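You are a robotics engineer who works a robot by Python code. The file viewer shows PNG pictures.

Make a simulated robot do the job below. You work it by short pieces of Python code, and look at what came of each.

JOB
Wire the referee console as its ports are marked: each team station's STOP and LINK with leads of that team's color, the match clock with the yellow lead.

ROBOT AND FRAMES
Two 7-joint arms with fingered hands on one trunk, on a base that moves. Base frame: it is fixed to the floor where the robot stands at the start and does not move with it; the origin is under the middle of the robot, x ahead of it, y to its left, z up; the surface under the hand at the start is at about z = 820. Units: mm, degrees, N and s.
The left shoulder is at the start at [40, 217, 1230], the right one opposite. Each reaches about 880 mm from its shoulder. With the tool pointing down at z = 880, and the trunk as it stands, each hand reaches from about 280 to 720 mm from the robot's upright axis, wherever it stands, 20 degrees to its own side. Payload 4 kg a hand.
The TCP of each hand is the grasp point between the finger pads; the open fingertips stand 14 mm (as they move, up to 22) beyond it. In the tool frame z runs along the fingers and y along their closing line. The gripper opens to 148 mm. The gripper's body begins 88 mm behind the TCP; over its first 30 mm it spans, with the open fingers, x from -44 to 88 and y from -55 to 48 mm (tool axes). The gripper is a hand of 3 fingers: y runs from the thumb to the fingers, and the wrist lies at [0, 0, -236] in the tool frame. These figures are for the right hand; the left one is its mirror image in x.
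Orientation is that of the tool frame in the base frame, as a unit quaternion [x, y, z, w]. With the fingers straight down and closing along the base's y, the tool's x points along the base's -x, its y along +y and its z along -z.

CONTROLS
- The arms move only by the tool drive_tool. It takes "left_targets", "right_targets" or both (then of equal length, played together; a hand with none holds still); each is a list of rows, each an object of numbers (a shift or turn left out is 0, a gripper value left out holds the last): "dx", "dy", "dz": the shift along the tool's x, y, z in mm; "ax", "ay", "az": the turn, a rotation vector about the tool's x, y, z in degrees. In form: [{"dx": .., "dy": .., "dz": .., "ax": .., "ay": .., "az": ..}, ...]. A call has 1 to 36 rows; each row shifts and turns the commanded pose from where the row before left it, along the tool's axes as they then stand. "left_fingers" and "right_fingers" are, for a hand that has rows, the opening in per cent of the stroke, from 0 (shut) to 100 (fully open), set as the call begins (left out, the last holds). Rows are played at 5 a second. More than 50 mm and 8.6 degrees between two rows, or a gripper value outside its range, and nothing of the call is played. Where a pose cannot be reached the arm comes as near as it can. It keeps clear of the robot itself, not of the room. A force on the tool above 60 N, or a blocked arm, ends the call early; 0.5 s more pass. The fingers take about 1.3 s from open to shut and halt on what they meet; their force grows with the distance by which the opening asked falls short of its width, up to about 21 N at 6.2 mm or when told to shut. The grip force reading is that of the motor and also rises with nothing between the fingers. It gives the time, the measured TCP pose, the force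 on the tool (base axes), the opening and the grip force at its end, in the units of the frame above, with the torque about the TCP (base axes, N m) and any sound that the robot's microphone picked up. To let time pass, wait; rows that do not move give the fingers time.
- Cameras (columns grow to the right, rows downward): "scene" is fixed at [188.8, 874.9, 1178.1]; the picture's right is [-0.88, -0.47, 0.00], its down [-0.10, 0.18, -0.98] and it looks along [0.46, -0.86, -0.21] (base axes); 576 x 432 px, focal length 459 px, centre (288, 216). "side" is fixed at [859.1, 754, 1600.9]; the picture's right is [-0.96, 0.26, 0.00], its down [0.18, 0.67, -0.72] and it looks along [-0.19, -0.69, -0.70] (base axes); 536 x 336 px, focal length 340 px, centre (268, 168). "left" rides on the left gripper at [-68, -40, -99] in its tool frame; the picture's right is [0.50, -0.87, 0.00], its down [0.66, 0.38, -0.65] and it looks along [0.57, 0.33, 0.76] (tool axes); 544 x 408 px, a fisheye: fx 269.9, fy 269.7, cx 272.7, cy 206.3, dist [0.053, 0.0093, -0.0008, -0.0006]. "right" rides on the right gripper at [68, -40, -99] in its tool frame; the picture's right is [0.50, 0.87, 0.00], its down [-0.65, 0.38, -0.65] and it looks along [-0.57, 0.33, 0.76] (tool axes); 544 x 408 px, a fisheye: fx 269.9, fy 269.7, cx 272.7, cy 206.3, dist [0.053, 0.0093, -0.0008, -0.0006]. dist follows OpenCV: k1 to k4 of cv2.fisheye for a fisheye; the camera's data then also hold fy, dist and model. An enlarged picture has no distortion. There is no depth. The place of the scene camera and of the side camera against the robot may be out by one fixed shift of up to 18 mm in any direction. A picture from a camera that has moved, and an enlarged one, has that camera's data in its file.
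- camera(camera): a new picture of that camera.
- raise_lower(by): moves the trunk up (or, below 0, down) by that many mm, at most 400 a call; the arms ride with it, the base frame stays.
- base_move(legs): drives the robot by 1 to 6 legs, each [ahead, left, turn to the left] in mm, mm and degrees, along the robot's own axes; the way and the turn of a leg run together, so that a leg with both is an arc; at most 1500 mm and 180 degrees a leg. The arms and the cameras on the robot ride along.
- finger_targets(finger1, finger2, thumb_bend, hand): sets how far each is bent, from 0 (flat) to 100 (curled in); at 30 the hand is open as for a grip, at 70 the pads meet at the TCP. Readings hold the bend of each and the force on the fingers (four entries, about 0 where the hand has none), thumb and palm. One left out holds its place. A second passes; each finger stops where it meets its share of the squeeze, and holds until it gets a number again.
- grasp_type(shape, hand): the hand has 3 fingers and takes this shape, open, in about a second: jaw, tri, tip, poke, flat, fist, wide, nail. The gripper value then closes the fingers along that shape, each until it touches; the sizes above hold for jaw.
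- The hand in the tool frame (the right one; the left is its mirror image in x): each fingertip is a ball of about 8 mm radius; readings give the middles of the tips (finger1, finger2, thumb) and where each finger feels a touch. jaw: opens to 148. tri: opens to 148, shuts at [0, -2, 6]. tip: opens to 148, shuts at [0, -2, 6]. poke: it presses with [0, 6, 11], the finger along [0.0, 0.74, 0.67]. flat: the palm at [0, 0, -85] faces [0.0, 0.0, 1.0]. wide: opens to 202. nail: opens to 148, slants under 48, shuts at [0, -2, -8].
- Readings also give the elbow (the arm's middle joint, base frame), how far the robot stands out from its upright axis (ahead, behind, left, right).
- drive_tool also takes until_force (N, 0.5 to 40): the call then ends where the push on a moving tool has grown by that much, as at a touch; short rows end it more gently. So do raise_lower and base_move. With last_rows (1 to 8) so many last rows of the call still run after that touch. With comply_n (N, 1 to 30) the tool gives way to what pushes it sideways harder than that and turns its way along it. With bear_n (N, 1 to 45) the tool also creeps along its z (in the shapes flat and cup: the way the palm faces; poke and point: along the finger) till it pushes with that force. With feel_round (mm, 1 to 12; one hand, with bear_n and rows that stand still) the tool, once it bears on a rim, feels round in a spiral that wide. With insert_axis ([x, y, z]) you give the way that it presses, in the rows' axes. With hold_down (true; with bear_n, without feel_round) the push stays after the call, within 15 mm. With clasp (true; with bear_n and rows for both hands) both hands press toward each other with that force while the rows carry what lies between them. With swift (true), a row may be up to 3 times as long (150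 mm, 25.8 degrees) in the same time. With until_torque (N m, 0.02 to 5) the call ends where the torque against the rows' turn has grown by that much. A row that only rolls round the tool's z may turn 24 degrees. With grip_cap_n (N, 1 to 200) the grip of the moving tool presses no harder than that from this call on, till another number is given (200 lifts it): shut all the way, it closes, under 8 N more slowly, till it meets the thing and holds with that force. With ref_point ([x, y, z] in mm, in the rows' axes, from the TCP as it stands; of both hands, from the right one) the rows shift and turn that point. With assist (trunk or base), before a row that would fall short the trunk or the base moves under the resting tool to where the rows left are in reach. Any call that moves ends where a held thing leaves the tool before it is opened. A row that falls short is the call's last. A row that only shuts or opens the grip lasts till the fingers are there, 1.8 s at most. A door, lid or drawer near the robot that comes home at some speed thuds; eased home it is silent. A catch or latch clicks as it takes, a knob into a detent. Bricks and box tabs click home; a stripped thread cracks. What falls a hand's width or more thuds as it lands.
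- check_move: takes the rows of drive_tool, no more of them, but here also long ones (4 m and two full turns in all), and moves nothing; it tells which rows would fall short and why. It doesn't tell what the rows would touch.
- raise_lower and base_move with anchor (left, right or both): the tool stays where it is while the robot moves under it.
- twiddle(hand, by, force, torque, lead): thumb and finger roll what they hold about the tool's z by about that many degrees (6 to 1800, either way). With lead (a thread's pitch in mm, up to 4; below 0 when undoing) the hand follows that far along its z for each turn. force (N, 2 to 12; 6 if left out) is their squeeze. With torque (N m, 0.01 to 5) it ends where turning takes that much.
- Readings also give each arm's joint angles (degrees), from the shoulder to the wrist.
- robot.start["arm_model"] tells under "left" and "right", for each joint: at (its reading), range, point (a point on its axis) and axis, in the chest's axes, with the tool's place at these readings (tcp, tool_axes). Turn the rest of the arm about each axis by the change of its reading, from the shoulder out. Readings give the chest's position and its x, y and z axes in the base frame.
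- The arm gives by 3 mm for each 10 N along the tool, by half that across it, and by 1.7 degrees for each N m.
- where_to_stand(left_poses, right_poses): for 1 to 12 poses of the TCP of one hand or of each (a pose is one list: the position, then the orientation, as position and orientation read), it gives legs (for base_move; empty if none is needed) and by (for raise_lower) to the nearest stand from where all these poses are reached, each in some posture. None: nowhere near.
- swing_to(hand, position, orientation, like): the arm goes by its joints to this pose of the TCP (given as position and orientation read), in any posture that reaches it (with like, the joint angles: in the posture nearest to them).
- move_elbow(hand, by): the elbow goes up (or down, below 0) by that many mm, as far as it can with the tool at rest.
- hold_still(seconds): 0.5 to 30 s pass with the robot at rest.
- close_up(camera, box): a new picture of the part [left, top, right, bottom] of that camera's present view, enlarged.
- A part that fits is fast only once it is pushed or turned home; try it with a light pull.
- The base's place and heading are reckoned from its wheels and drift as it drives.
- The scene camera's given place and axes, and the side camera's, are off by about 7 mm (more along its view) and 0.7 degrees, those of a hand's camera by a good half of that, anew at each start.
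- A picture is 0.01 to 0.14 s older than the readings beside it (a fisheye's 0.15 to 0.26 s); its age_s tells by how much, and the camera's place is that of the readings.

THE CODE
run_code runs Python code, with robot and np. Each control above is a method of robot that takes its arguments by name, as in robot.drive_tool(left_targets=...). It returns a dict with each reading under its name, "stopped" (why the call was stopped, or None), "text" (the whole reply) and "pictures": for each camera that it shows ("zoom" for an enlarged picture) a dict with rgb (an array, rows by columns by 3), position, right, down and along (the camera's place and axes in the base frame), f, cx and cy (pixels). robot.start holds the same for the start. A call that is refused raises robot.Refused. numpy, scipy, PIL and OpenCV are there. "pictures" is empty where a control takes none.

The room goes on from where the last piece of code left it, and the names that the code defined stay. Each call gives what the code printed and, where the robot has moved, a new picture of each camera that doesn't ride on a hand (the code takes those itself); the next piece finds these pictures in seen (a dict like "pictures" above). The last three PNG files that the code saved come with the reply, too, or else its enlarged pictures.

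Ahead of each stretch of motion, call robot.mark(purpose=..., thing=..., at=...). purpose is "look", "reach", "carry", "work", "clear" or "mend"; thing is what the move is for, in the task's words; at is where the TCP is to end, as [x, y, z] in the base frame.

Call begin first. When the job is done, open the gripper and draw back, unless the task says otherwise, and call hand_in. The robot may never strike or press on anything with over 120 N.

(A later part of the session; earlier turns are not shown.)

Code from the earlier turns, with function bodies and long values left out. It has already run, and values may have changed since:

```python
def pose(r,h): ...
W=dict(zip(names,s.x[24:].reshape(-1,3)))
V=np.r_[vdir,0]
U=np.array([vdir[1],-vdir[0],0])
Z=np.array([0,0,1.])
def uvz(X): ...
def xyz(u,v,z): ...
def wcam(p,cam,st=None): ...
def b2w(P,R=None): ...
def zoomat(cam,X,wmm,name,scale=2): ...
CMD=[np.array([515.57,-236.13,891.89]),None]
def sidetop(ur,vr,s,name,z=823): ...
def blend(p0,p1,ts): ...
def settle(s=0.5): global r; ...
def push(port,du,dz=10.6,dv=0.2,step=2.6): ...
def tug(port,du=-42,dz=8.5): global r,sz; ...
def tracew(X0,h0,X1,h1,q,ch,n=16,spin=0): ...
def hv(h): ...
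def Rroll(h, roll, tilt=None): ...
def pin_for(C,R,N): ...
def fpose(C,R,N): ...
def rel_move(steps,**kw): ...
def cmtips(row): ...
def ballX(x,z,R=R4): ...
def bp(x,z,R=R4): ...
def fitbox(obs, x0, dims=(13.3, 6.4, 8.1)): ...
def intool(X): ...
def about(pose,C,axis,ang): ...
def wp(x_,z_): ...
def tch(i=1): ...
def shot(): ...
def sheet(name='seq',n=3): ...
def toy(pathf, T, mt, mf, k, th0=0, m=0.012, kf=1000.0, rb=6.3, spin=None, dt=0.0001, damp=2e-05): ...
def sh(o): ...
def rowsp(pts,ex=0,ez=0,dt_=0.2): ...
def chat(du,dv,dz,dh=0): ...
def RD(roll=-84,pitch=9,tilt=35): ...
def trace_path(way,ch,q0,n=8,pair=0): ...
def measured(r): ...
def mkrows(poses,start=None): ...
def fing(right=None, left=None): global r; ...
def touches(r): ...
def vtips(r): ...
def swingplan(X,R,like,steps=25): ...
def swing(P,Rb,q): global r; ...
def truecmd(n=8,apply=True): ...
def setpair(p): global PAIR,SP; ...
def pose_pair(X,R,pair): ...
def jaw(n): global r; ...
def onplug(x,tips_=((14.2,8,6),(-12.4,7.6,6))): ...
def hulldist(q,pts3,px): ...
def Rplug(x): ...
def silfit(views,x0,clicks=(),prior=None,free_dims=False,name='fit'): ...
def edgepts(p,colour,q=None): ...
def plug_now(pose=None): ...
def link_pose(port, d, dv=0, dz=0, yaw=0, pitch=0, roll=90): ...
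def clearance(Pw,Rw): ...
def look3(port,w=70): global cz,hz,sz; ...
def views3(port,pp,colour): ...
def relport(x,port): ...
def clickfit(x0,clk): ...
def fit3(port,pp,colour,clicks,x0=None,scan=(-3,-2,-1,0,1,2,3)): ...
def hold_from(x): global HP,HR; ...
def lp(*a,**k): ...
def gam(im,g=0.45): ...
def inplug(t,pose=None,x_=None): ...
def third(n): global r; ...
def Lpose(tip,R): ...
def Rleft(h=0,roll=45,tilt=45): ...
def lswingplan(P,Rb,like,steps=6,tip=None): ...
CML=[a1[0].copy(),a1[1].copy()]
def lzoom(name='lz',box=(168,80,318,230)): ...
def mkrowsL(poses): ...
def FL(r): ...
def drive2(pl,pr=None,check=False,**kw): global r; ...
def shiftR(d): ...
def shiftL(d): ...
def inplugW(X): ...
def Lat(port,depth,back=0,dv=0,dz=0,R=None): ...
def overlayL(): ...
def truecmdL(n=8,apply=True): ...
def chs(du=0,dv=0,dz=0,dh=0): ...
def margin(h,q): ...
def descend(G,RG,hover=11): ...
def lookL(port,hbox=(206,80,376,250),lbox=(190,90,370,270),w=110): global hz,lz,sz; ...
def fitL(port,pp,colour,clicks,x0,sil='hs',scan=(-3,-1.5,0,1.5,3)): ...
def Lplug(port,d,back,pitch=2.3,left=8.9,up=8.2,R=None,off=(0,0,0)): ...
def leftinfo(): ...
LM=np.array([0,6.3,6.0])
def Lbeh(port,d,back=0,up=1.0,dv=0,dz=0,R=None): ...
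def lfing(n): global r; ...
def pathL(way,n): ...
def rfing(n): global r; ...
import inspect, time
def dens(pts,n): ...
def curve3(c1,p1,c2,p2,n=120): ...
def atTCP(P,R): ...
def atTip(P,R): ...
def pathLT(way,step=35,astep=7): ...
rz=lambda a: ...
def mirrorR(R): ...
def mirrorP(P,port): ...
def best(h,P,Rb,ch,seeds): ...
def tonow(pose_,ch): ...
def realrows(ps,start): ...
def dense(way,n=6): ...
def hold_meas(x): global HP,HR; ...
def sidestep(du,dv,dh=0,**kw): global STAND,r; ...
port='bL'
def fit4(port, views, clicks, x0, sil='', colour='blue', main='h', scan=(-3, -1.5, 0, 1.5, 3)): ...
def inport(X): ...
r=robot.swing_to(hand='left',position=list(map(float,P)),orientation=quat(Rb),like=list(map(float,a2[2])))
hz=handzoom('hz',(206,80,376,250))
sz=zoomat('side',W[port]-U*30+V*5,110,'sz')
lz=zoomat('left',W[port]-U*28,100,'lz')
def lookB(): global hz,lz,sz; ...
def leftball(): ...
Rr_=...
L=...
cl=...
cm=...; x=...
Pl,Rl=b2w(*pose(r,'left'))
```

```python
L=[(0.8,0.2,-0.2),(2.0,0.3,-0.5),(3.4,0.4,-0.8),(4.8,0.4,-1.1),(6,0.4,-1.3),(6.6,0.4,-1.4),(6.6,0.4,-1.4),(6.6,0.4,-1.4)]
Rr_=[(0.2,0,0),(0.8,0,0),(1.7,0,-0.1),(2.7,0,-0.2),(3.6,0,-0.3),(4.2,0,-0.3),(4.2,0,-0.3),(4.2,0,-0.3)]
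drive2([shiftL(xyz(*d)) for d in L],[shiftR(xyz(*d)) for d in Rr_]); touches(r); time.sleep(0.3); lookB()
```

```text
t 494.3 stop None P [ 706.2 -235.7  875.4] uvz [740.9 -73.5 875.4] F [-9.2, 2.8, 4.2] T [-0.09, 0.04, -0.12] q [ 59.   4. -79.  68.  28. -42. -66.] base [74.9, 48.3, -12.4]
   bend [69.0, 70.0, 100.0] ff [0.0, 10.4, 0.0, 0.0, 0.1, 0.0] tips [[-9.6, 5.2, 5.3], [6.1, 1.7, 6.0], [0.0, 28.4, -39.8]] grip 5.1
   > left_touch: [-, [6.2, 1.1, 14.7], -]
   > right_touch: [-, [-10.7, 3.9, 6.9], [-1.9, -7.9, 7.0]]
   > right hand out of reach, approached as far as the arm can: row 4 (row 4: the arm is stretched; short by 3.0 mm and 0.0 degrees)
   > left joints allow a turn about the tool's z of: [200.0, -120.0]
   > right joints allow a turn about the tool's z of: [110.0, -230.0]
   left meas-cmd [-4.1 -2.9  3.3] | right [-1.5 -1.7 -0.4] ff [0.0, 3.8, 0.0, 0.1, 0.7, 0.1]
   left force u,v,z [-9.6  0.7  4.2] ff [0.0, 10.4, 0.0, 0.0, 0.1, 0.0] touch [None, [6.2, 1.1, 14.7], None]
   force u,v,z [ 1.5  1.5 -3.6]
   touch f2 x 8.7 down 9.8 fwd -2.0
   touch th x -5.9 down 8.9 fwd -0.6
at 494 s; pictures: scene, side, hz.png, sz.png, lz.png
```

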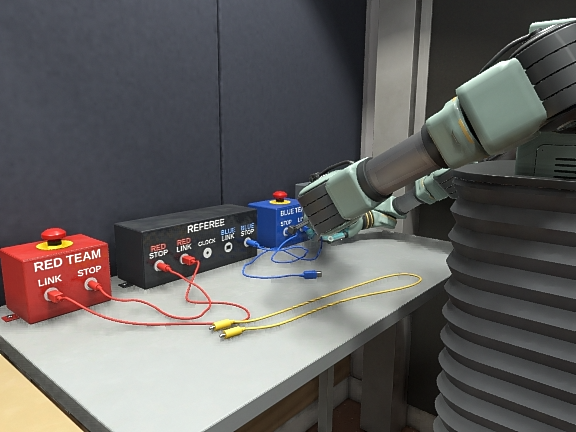

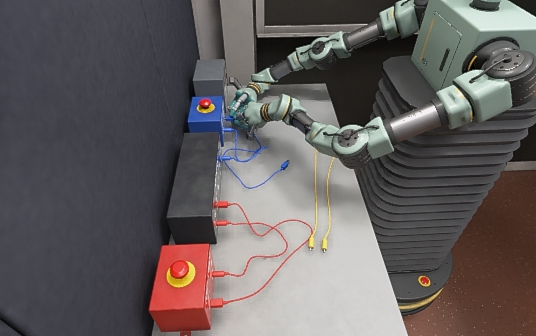

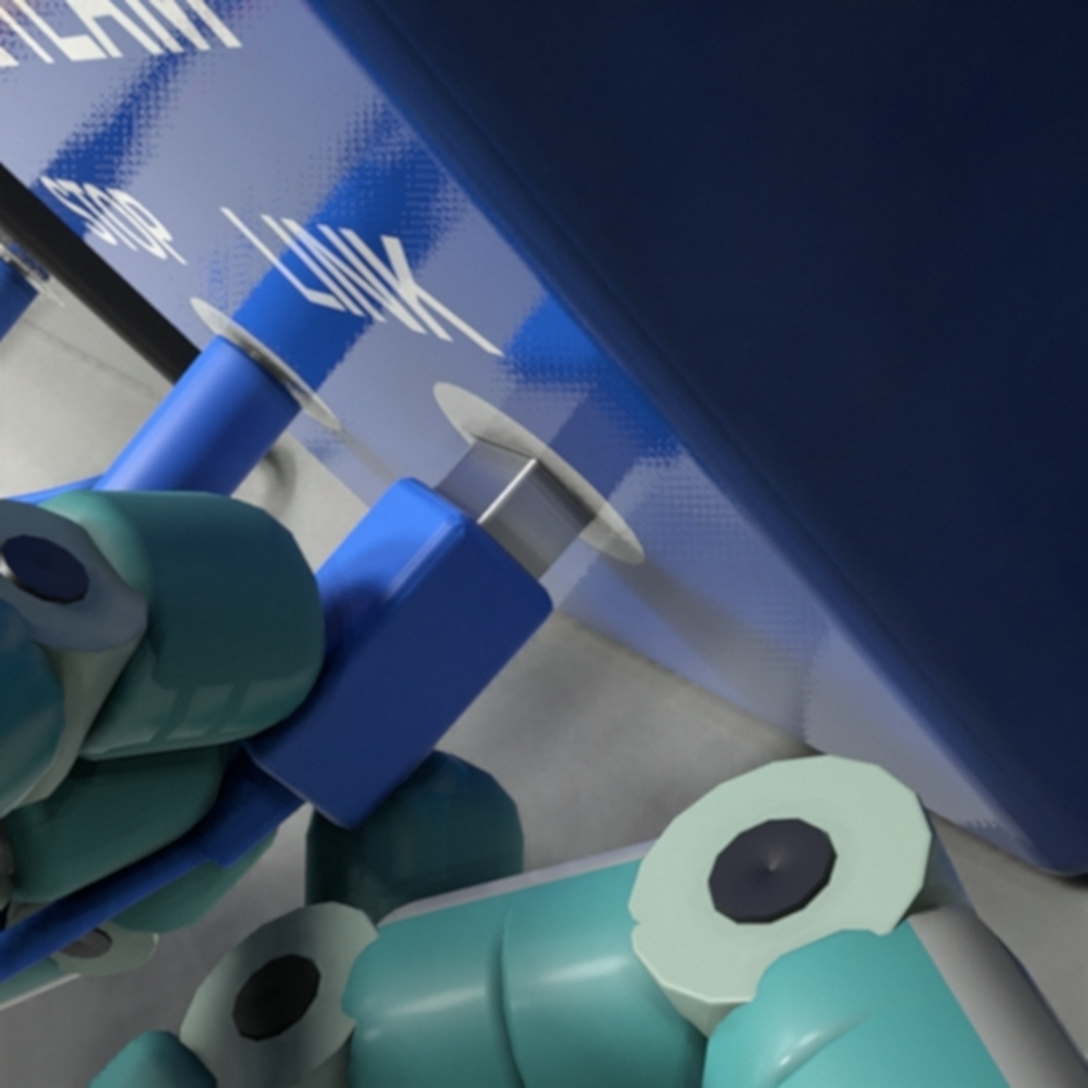

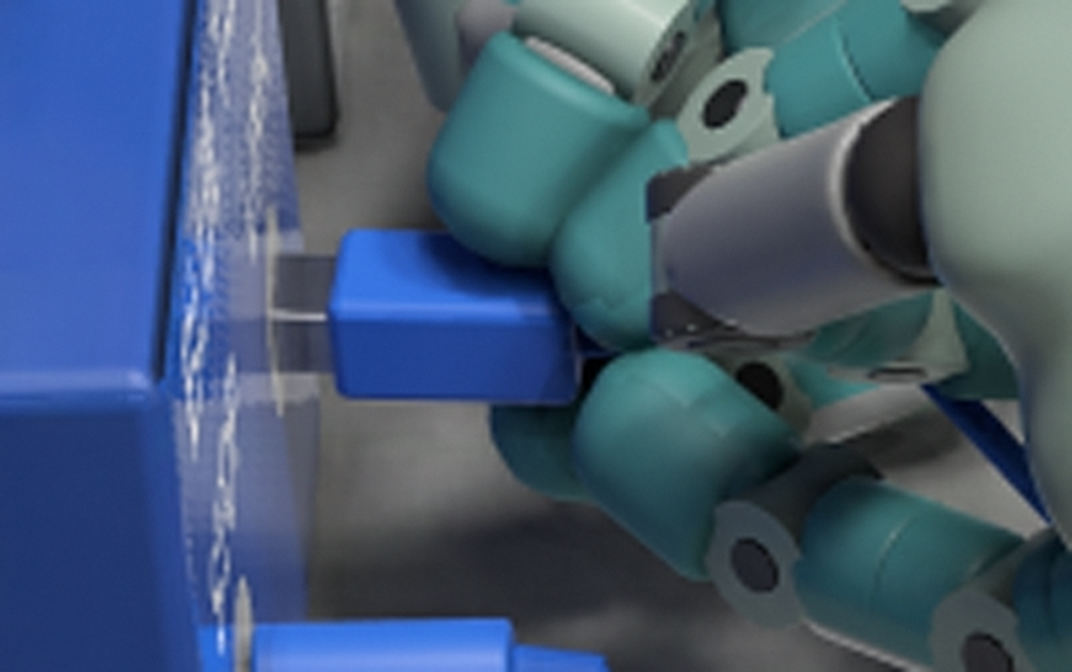

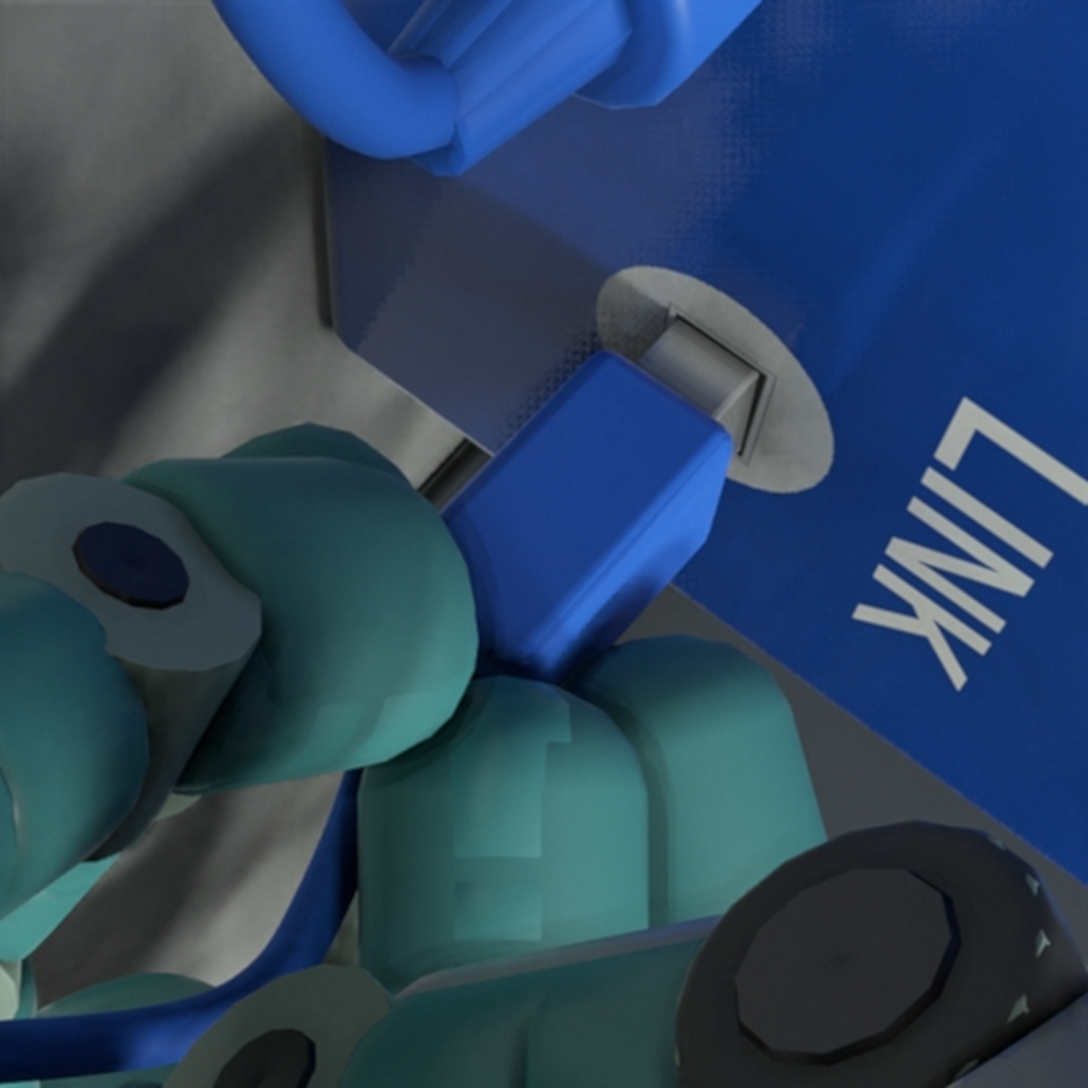

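```python
print(r['right_joint angles'])
drive2([shiftL(xyz(*d)) for d in ((-3,0,0.8),(-8,0.5,2.5),(-13,2,4),(-14,2.5,4.3))])
truecmd(); print('R meas-cmd',uvz(measured(r)[0]-CMD[0]))
jaw(63.8); time.sleep(0.3); lookB()
```

```text
[61.2, 19.4, -115.6, 12.9, -119.2, -83.8, 59.9]
t 495.8 stop None P [ 696.1 -228.2  876. ] uvz [729.3 -68.4 876. ] F [-0.9, 0.0, -0.2] T [0.0, 0.0, 0.02] q [ 58.   6. -78.  73.  27. -46. -64.] base [74.9, 48.2, -12.4]
   bend [69.0, 69.0, 100.0] ff [0.0, 0.1, 0.1, 0.0, 0.1, 0.0] tips [[-9.6, 5.2, 5.3], [7.0, 5.1, 5.2], [-0.9, 27.0, -41.3]] grip 0.0
   > right_touch: [-, [-8.9, 2.5, 6.8], [-2.4, -9.8, 6.8]]
   > left joints allow a turn about the tool's z of: [200.0, -120.0]
   left meas-cmd [-1.6 -0.3 -0.4] | right [-0.7 -2.  -0.8] ff [0.1, 2.4, 0.0, 0.0, 2.1, 0.1]
   left force u,v,z [-0.9 -0.2 -0.2] ff [0.0, 0.1, 0.1, 0.0, 0.1, 0.0] touch None
   force u,v,z [ 0.5  0.7 -0.9]
   true cmd - CMD [-5.  -0.4  0.4] sd 0.25
R meas-cmd [ 4.3 -1.6 -1.2]
   t 497.4 bend [100.0, 63.0, 34.0] ff [0.0, 0.0, 0.0, 0.0, 0.1, 0.0] tips [[17.0, 10.4, 6.6], [-13.9, 7.9, 7.8]]
at 497 s; pictures: scene, side, hz.png, sz.png, lz.png
```

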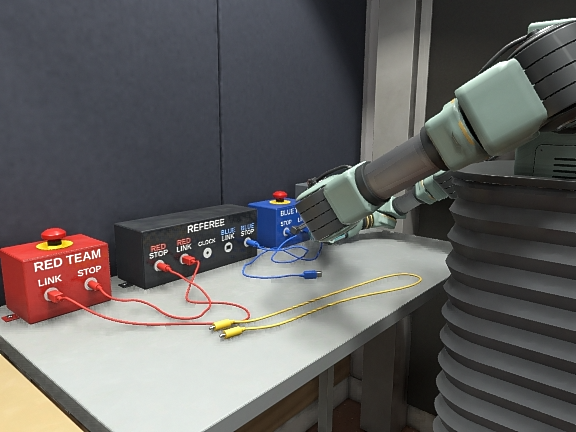

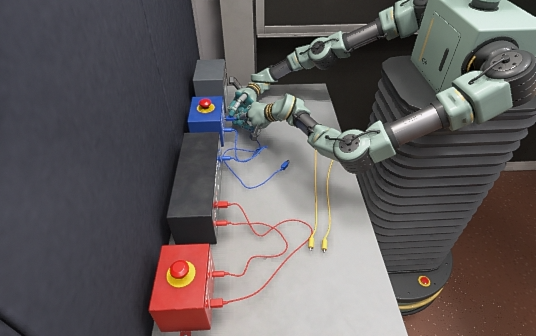

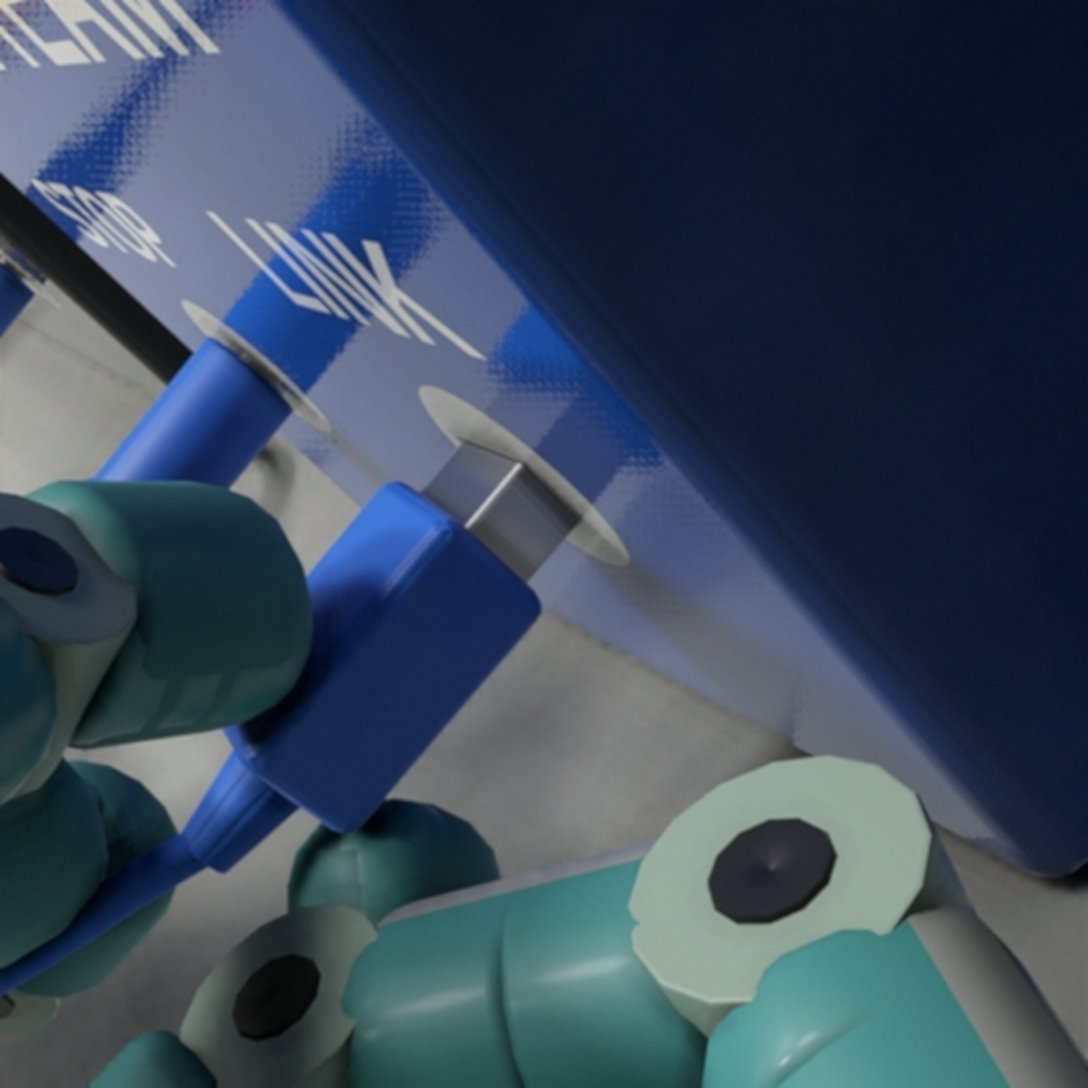

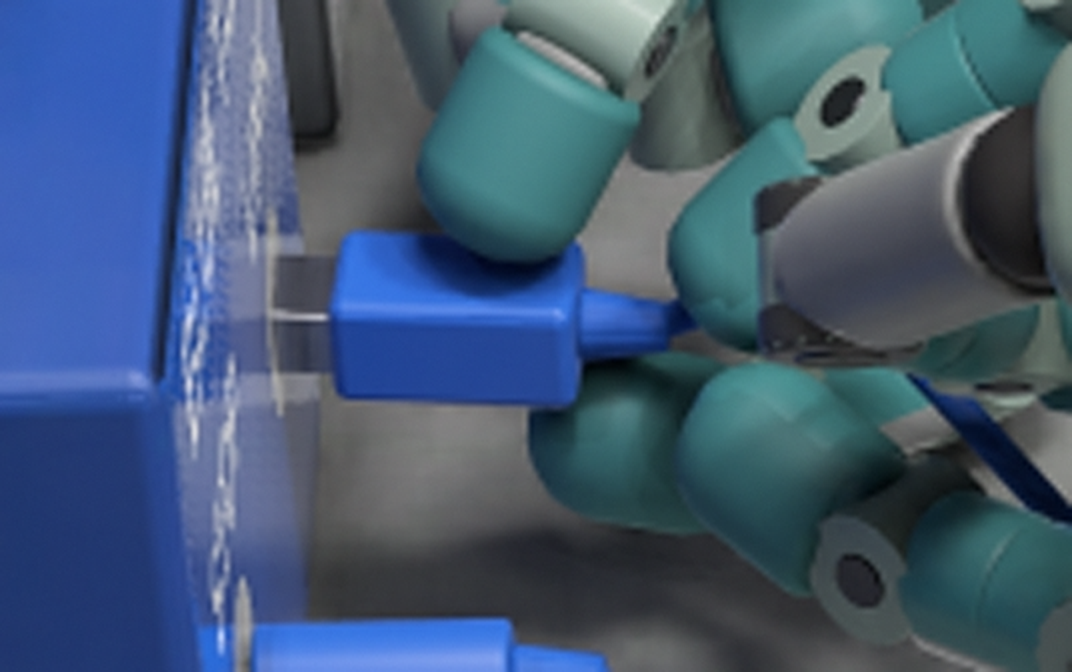

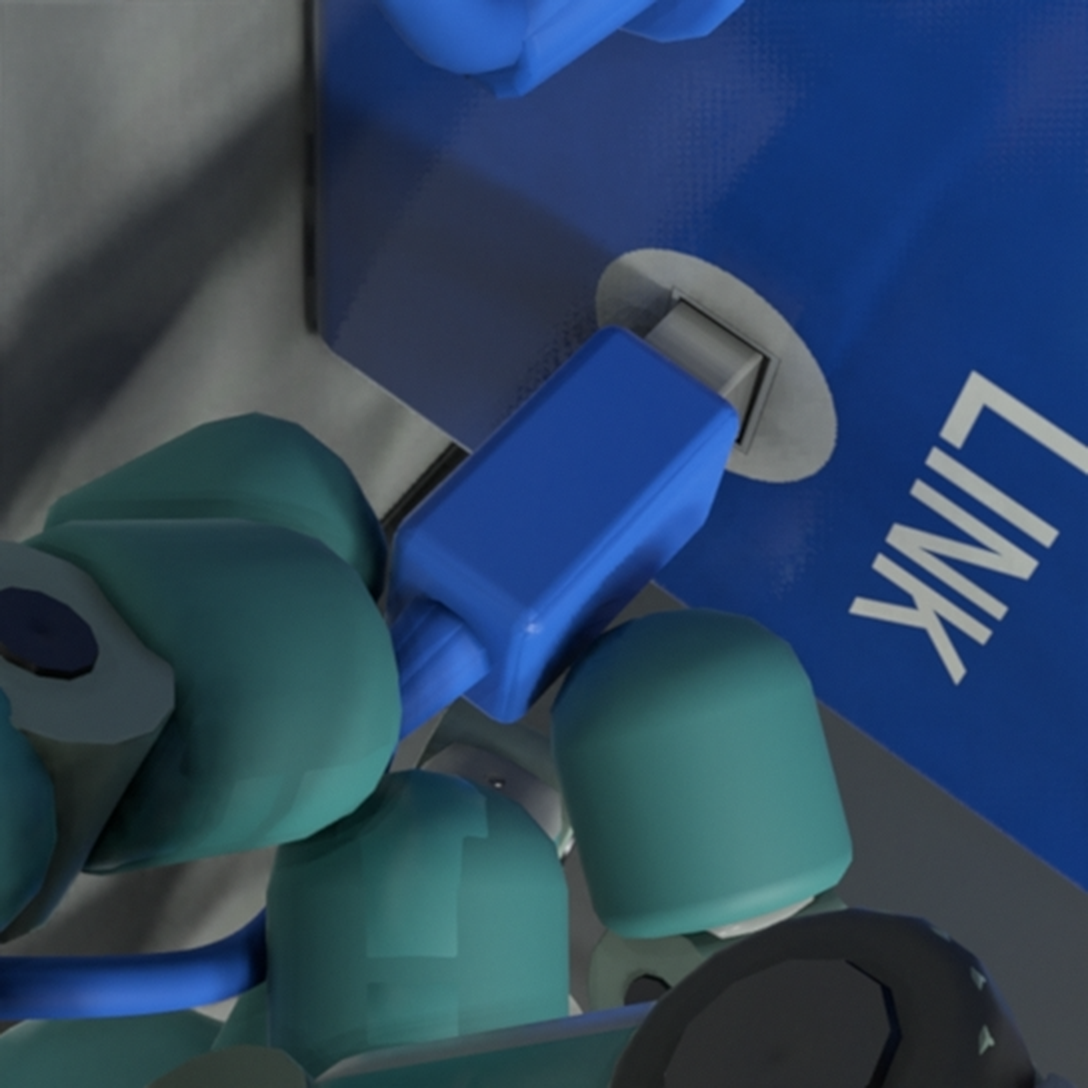

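```python
robot.mark(purpose='reach',thing='strain relief of the blue LINK plug, to push it home',at=list(map(float,Lbeh(port,6,0)[0])))
lfing(62.5)
pr=[shiftR(xyz(*d)) for d in ((-0.5,-2,1.8),(-3,-10,3.5),(-8,-24,7),(-18,-40,18),(-34,-58,42),(-52,-72,62),(-60,-76,70),(-60,-76,70))]
tgL=Lbeh(port,6,0.8,1.2,0.3,-1.8)
pl=[tuple(CML)]*3+blend(CML,tgL,[.2,.6,.9,1,1])
print(uvz(tgL[0]-CML[0])); drive2(pl,pr); time.sleep(0.3)
sz=zoomat('side',W[port]-U*30+V*5,110,'sz'); lz=zoomat('left',W[port]-U*28,80,'lz')
```

```text
t 498.3 [62.0, 62.0, 100.0] [[-18.6, 11.3, 6.1], [19.1, 11.3, 6.3]]
   left force u,v,z [-0.  -0.3  0. ] ff [0.0, 0.0, 0.0, 0.0, 0.0, 0.1] touch None
[ 10.5 -17.2  -6.5]
t 500.6 stop None P [ 702.3 -247.3  870.7] uvz [739.6 -85.7 870.7] F [0.9, 0.2, 0.1] T [-0.02, 0.01, -0.06] q [ 58.   2. -78.  67.  27. -42. -65.] base [74.9, 48.2, -12.4]
   bend [62.0, 62.0, 100.0] ff [0.0, 0.0, 0.1, 0.1, 0.0, 0.0] tips [[-18.6, 11.3, 6.1], [19.1, 11.3, 6.3], [-0.4, 29.6, -39.0]] grip 0.0
   > left joints allow a turn about the tool's z of: [190.0, -110.0]
   > right joints allow a turn about the tool's z of: [130.0, -230.0]
   left meas-cmd [-1.8 -0.4  0.8] | right [-0.4 -0.5  1.5] ff [0.1, 0.0, 0.0, 0.0, 0.0, 0.0]
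   left force u,v,z [0.8 0.4 0.1] ff [0.0, 0.0, 0.1, 0.1, 0.0, 0.0] touch None
   force u,v,z [-1.2  0.6  0.7]
at 501 s; pictures: scene, side, sz.png, lz.png
```

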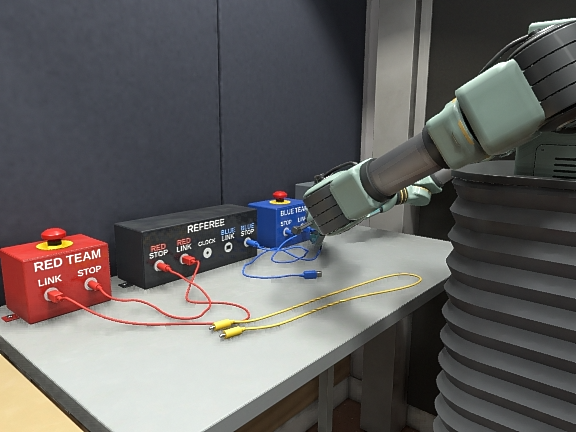

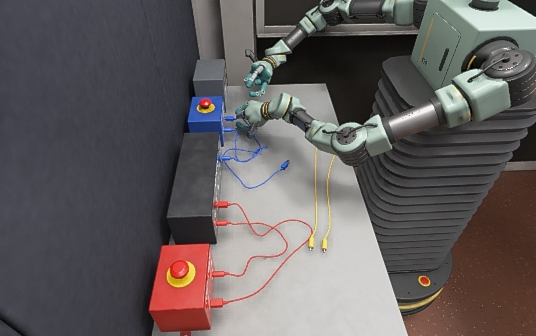

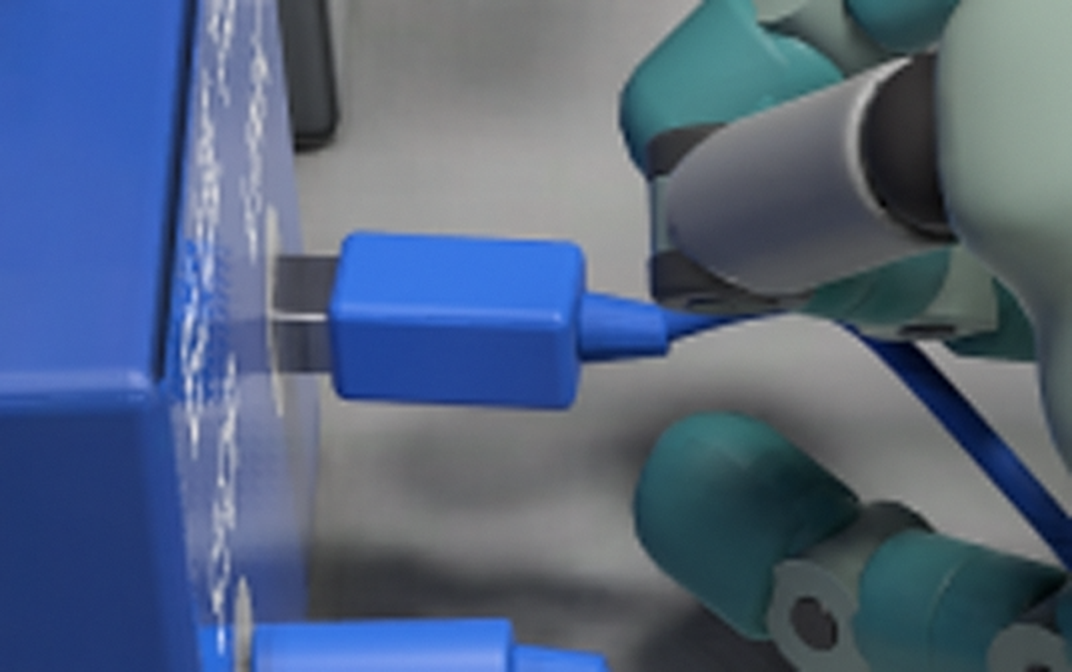

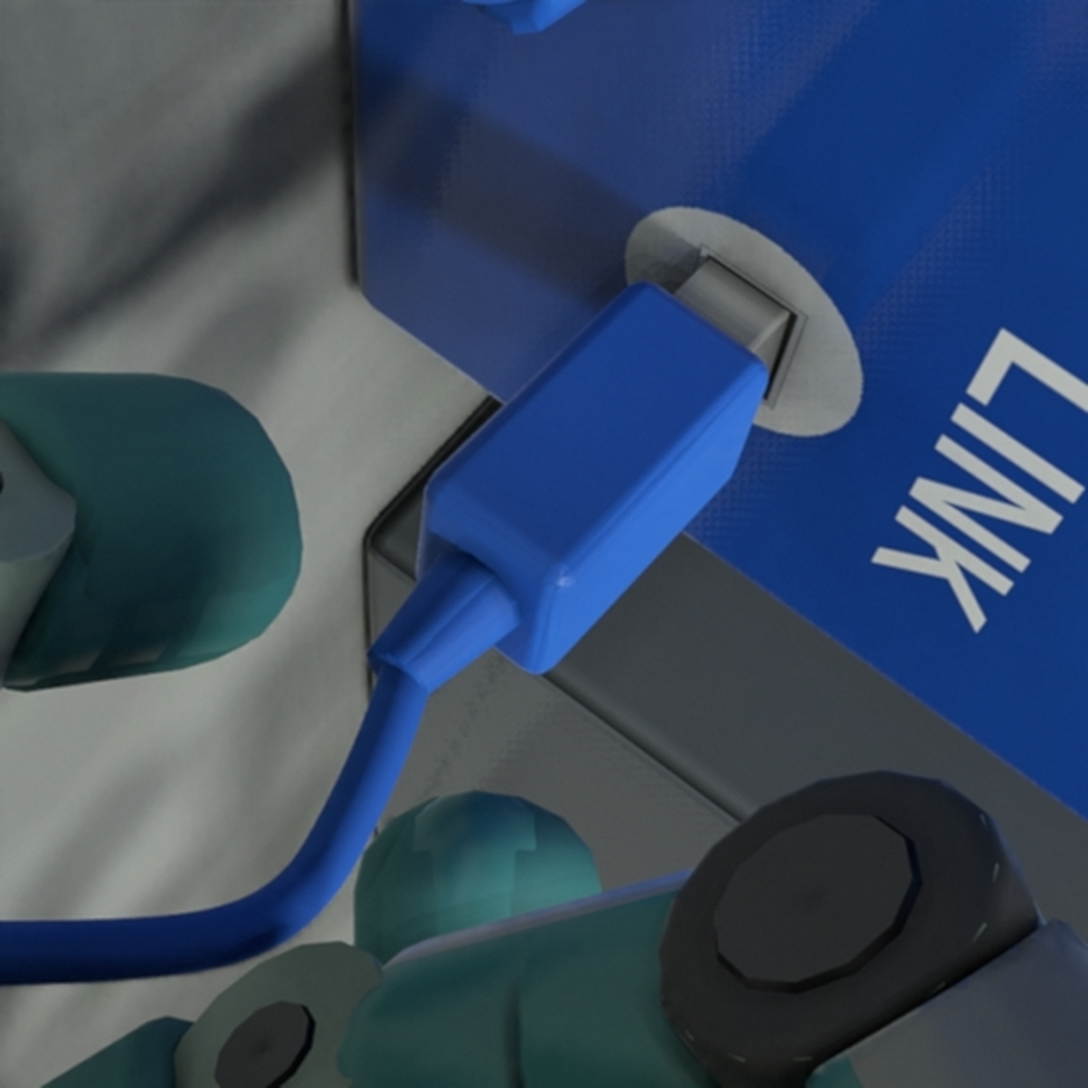

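```python
cl=[('s',(-23,0,0),(668,327)),('l',(-23,0,0),(398,672)),('s',(14,4,-6),(331,317)),('l',(14,4,-6),(753,352)),('l',(14,-4,-6),(674,296))]
x,cm=fit4(port,{'s':(sz,'side',(277,311)),'l':(lz,'left',(737,325))},cl,np.r_[uvz(W[port]-U*20),0,-3,90],sil='s',scan=(0,))
def leftM():
    Pl,Rl=b2w(*pose(r,'left')); offL=cm['l']['position']-wcam(lz,'left')['position']
    print('M in plug: meas',inplugW(Pl+Rl@LM).round(1),'anchored',inplugW(Pl+Rl@LM+offL).round(1),'cmd',inplugW(b2w(*CML)[0]+b2w(*CML)[1]@LM).round(1))
leftM()
```

```text
side port residual [ 0.3  0.5 -0.6]
   left port residual [ 0.3 -0.1  1. ]
[(0, 1.5)]
clicks only clickfit [764.8 -93.4 864.9  -4.   -2.   89.9] 0.51
   tip - port uvz [5.3 1.5 1.1]
centre [765.1 -93.8 864.7] head -5.6 pitch -1.4 roll 91.1 sd [0.1 0.3 0.2 0.7 0.5 0.7] n [139] rms 0.43 
   tip - port uvz [5.7 0.3 0.6]
   misses [1.1, 0.1, 0.6, 0.3, 0.1]
M in plug: meas [-24.4  -4.6   0.4] anchored [-24.1  -4.6   1.4] cmd [-22.6  -4.   -0.4]
at 501 s; pictures: none, as the robot has not moved
```

```python
d=xyz(1.5,4.2,-0.3)
drive2([shiftL(d*k) for k in (.45,.9,1,1)])
lfing(71)
Pl,Rl=b2w(*pose(r,'left')); print([inplugW(Pl+Rl@np.array(t)).round(1).tolist() for t in r['left_fingertips'][:2]]); time.sleep(0.3)
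sz=zoomat('side',W[port]-U*30+V*5,110,'sz'); lz=zoomat('left',W[port]-U*28,80,'lz')
```

```text
t 501.5 stop None P [ 705. -243.  871.] uvz [741.3 -80.9 871. ] F [-0.1, -0.5, 0.0] T [0.01, 0.01, 0.02] q [ 59.   3. -79.  67.  27. -42. -66.] base [74.9, 48.2, -12.4]
   bend [62.0, 62.0, 100.0] ff [0.1, 0.1, 0.0, 0.0, 0.0, 0.0] tips [[-18.6, 11.3, 6.1], [19.1, 11.3, 6.3], [0.0, 29.0, -37.3]] grip 0.0
   > left joints allow a turn about the tool's z of: [190.0, -120.0]
   left meas-cmd [-1.7  0.2  1.4] | right [-0.   0.   1.5] ff [0.0, 0.1, 0.0, 0.0, 0.0, 0.0]
   left force u,v,z [ 0.  -0.5  0. ] ff [0.1, 0.1, 0.0, 0.0, 0.0, 0.0] touch None
   force u,v,z [0.5 1.2 0. ]
   t 502.9 [70.0, 68.0, 100.0] [[-7.4, 2.8, 6.2], [10.0, 3.0, 7.1]]
   left force u,v,z [-1.  -0.2 -0.1] ff [7.6, 8.2, 0.1, 0.0, 0.0, 0.0] touch [[-2.2, 3.0, 7.0], [8.0, -0.3, 12.5], None]
[[-22.7, 6.0, -3.6], [-20.7, -6.7, 8.1]]
at 503 s; pictures: scene, side, sz.png, lz.png
```

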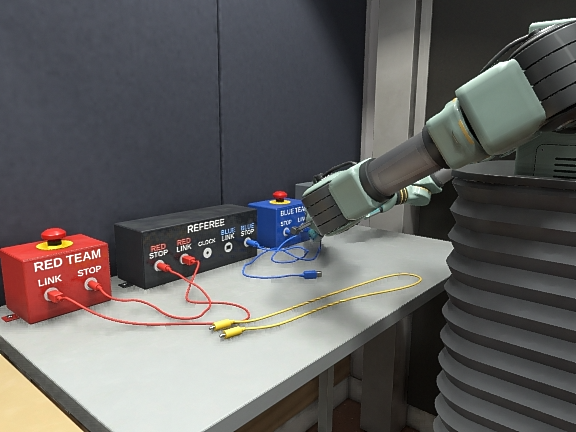

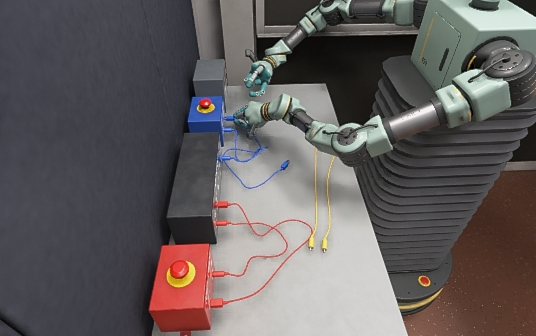

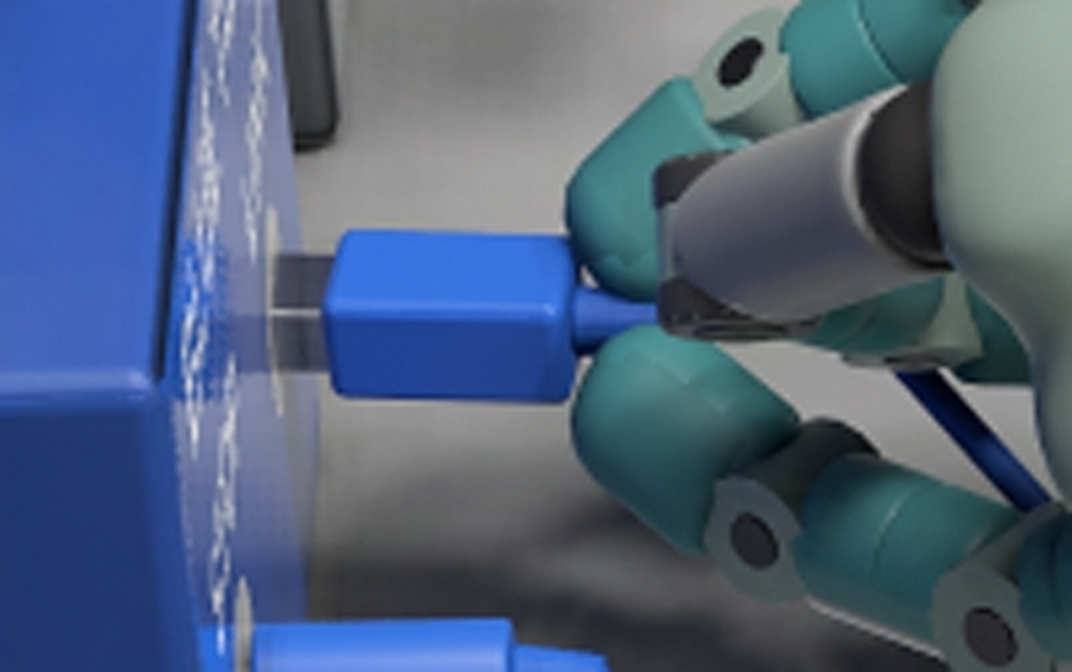

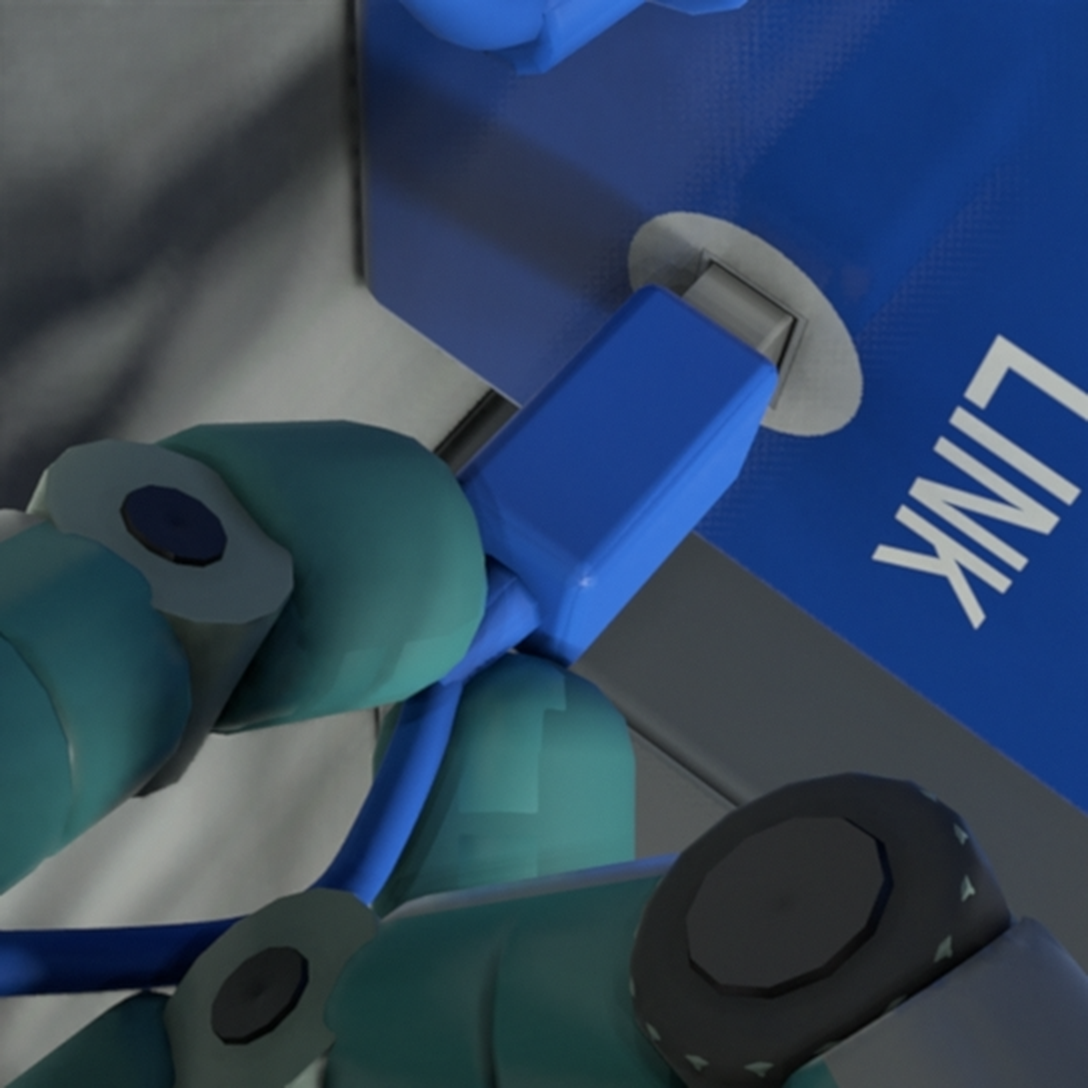

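```python
robot.mark(purpose='work',thing='blue LINK plug into the blue station LINK port',at=list(map(float,shiftL(U*7)[0])))
drive2([shiftL(U*a-V*min(a/4,1)*2.4+V*a*0.05-Z*min(a/6,1)*1.1) for a in (1.2,3.4,5.8,8.2,10.6,12.4,13.0,13.0,13.0)]); time.sleep(0.3)
sz=zoomat('side',W[port]-U*30+V*5,110,'sz'); lz=zoomat('left',W[port]-U*28,80,'lz')
```

```text
t 504.9 stop None P [ 710.4 -249.4  868. ] uvz [748.  -85.9 868. ] F [-13.8, 1.3, -0.2] T [0.04, 0.09, -0.09] q [ 60.   1. -80.  62.  29. -38. -68.] base [74.8, 48.2, -12.4]
   bend [71.0, 69.0, 100.0] ff [10.3, 12.2, 0.1, 0.1, 0.0, 0.0] tips [[-6.9, 0.9, 5.4], [9.9, 2.3, 5.3], [-0.1, 28.3, -42.0]] grip 11.0
   > left_touch: [[-4.4, -2.0, 8.4], [8.1, -1.2, 8.7], -]
   > left joints allow a turn about the tool's z of: [190.0, -120.0]
   > heard: snap
   left meas-cmd [-8.  -3.1 -0.5] | right [-1.  -0.5  0.9] ff [0.0, 0.0, 0.0, 0.1, 0.0, 0.0]
   left force u,v,z [-13.4  -1.3  -0.1] ff [10.3, 12.2, 0.1, 0.1, 0.0, 0.0] touch [[-4.4, -2.0, 8.4], [8.1, -1.2, 8.7], None]
   force u,v,z [-0.5 -0.   0.2]
at 505 s; pictures: scene, side, sz.png, lz.png
```

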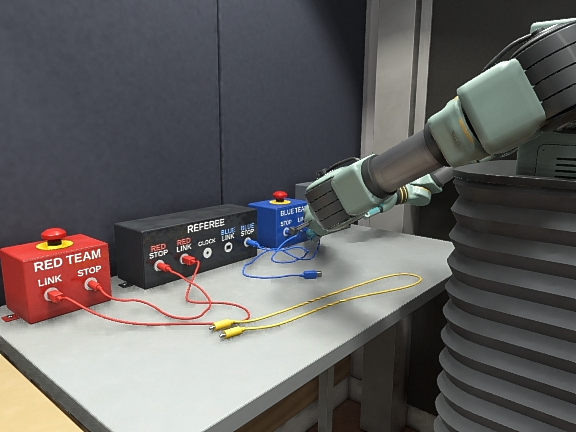

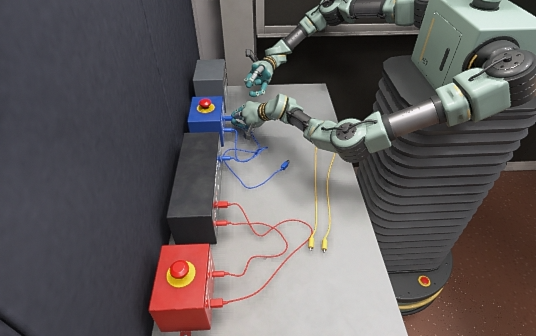

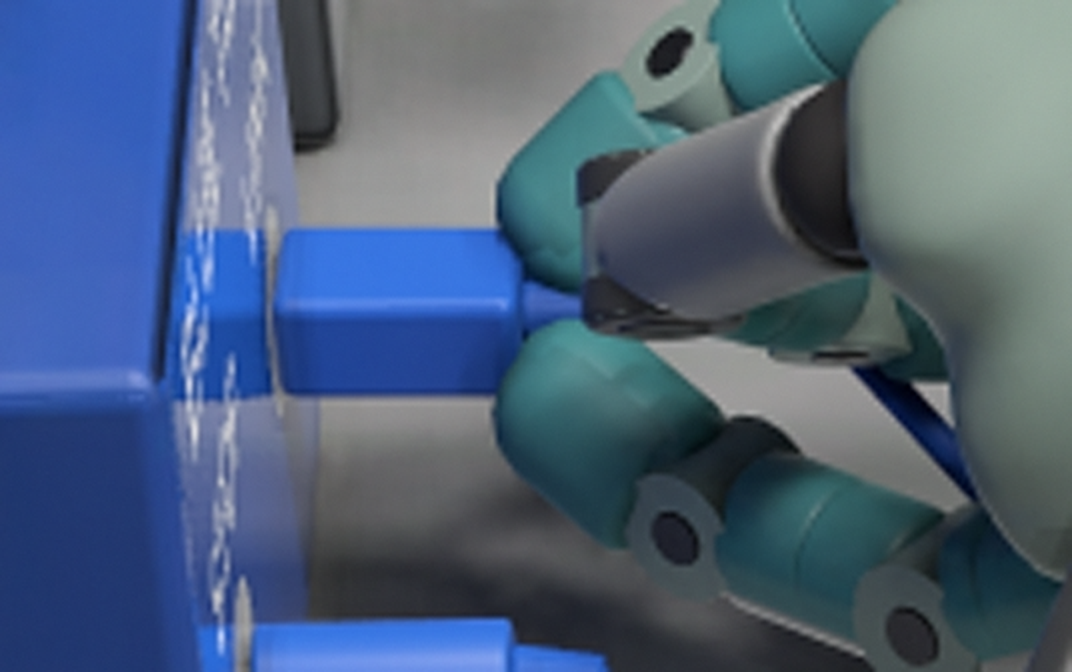

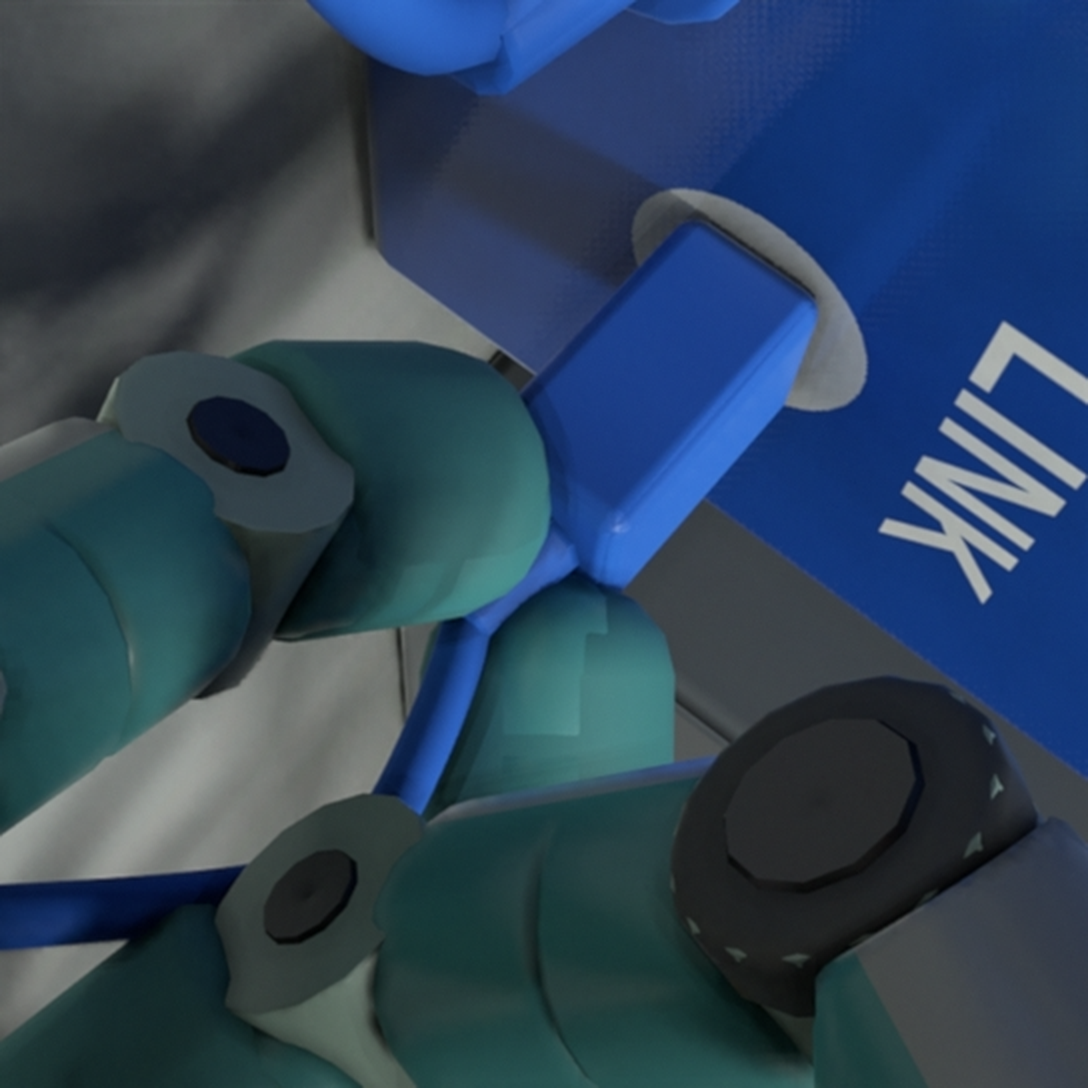

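```python
robot.mark(purpose='work',thing='light pull on the blue LINK plug in the blue station',at=list(map(float,shiftL(-U*11)[0])))
drive2([shiftL(-U*a+Z*min(a/7,1)*0.3) for a in (3,6.5,9.5,11.5,11.5,11.5)])
robot.mark(purpose='clear',thing='blue LINK plug in the blue station',at=list(map(float,shiftL(xyz(-70,50,70))[0])))
lfing(62.5); time.sleep(0.3)
sz=zoomat('side',W[port]-U*30+V*5,110,'sz',1)
tv=sidetop((520,800),(-150,330),2.4,'tv'); cz=zoomat('scene',xyz(680,140,835),330,'cz')
```

```text
t 506.7 stop None P [ 709.6 -245.   871.1] uvz [746.2 -81.8 871.1] F [2.4, -0.4, 1.7] T [-0.05, -0.05, 0.02] q [ 59.   2. -79.  65.  27. -41. -66.] base [75.0, 48.3, -12.4]
   bend [68.0, 67.0, 100.0] ff [6.1, 7.5, 0.0, 0.0, 0.0, 0.1] tips [[-7.6, 8.4, 6.4], [9.1, 7.4, 8.5], [-0.1, 28.9, -39.0]] grip 6.7
   > left_touch: [[-3.3, 8.4, 7.3], [3.2, 6.5, 10.2], -]
   > left joints allow a turn about the tool's z of: [190.0, -120.0]
   left meas-cmd [1.8 1.  2.3] | right [1.1 0.5 1. ] ff [0.0, 0.0, 0.1, 0.0, 0.0, 0.0]
   left force u,v,z [ 2.  -2.2  1. ] ff [6.1, 7.5, 0.0, 0.0, 0.0, 0.1] touch [[-3.3, 8.4, 7.3], [3.2, 6.5, 10.2], None]
   force u,v,z [ 0.  -0.4  0.1]
   t 507.6 [62.0, 62.0, 100.0] [[-20.4, 12.1, 4.7], [18.7, 11.8, 6.4]]
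   left force u,v,z [ 0.8 -0.   0.4] ff [0.0, 0.0, 0.1, 0.0, 0.1, 0.0] touch None
at 508 s; pictures: scene, side, sz.png, tv.png, cz.png
```

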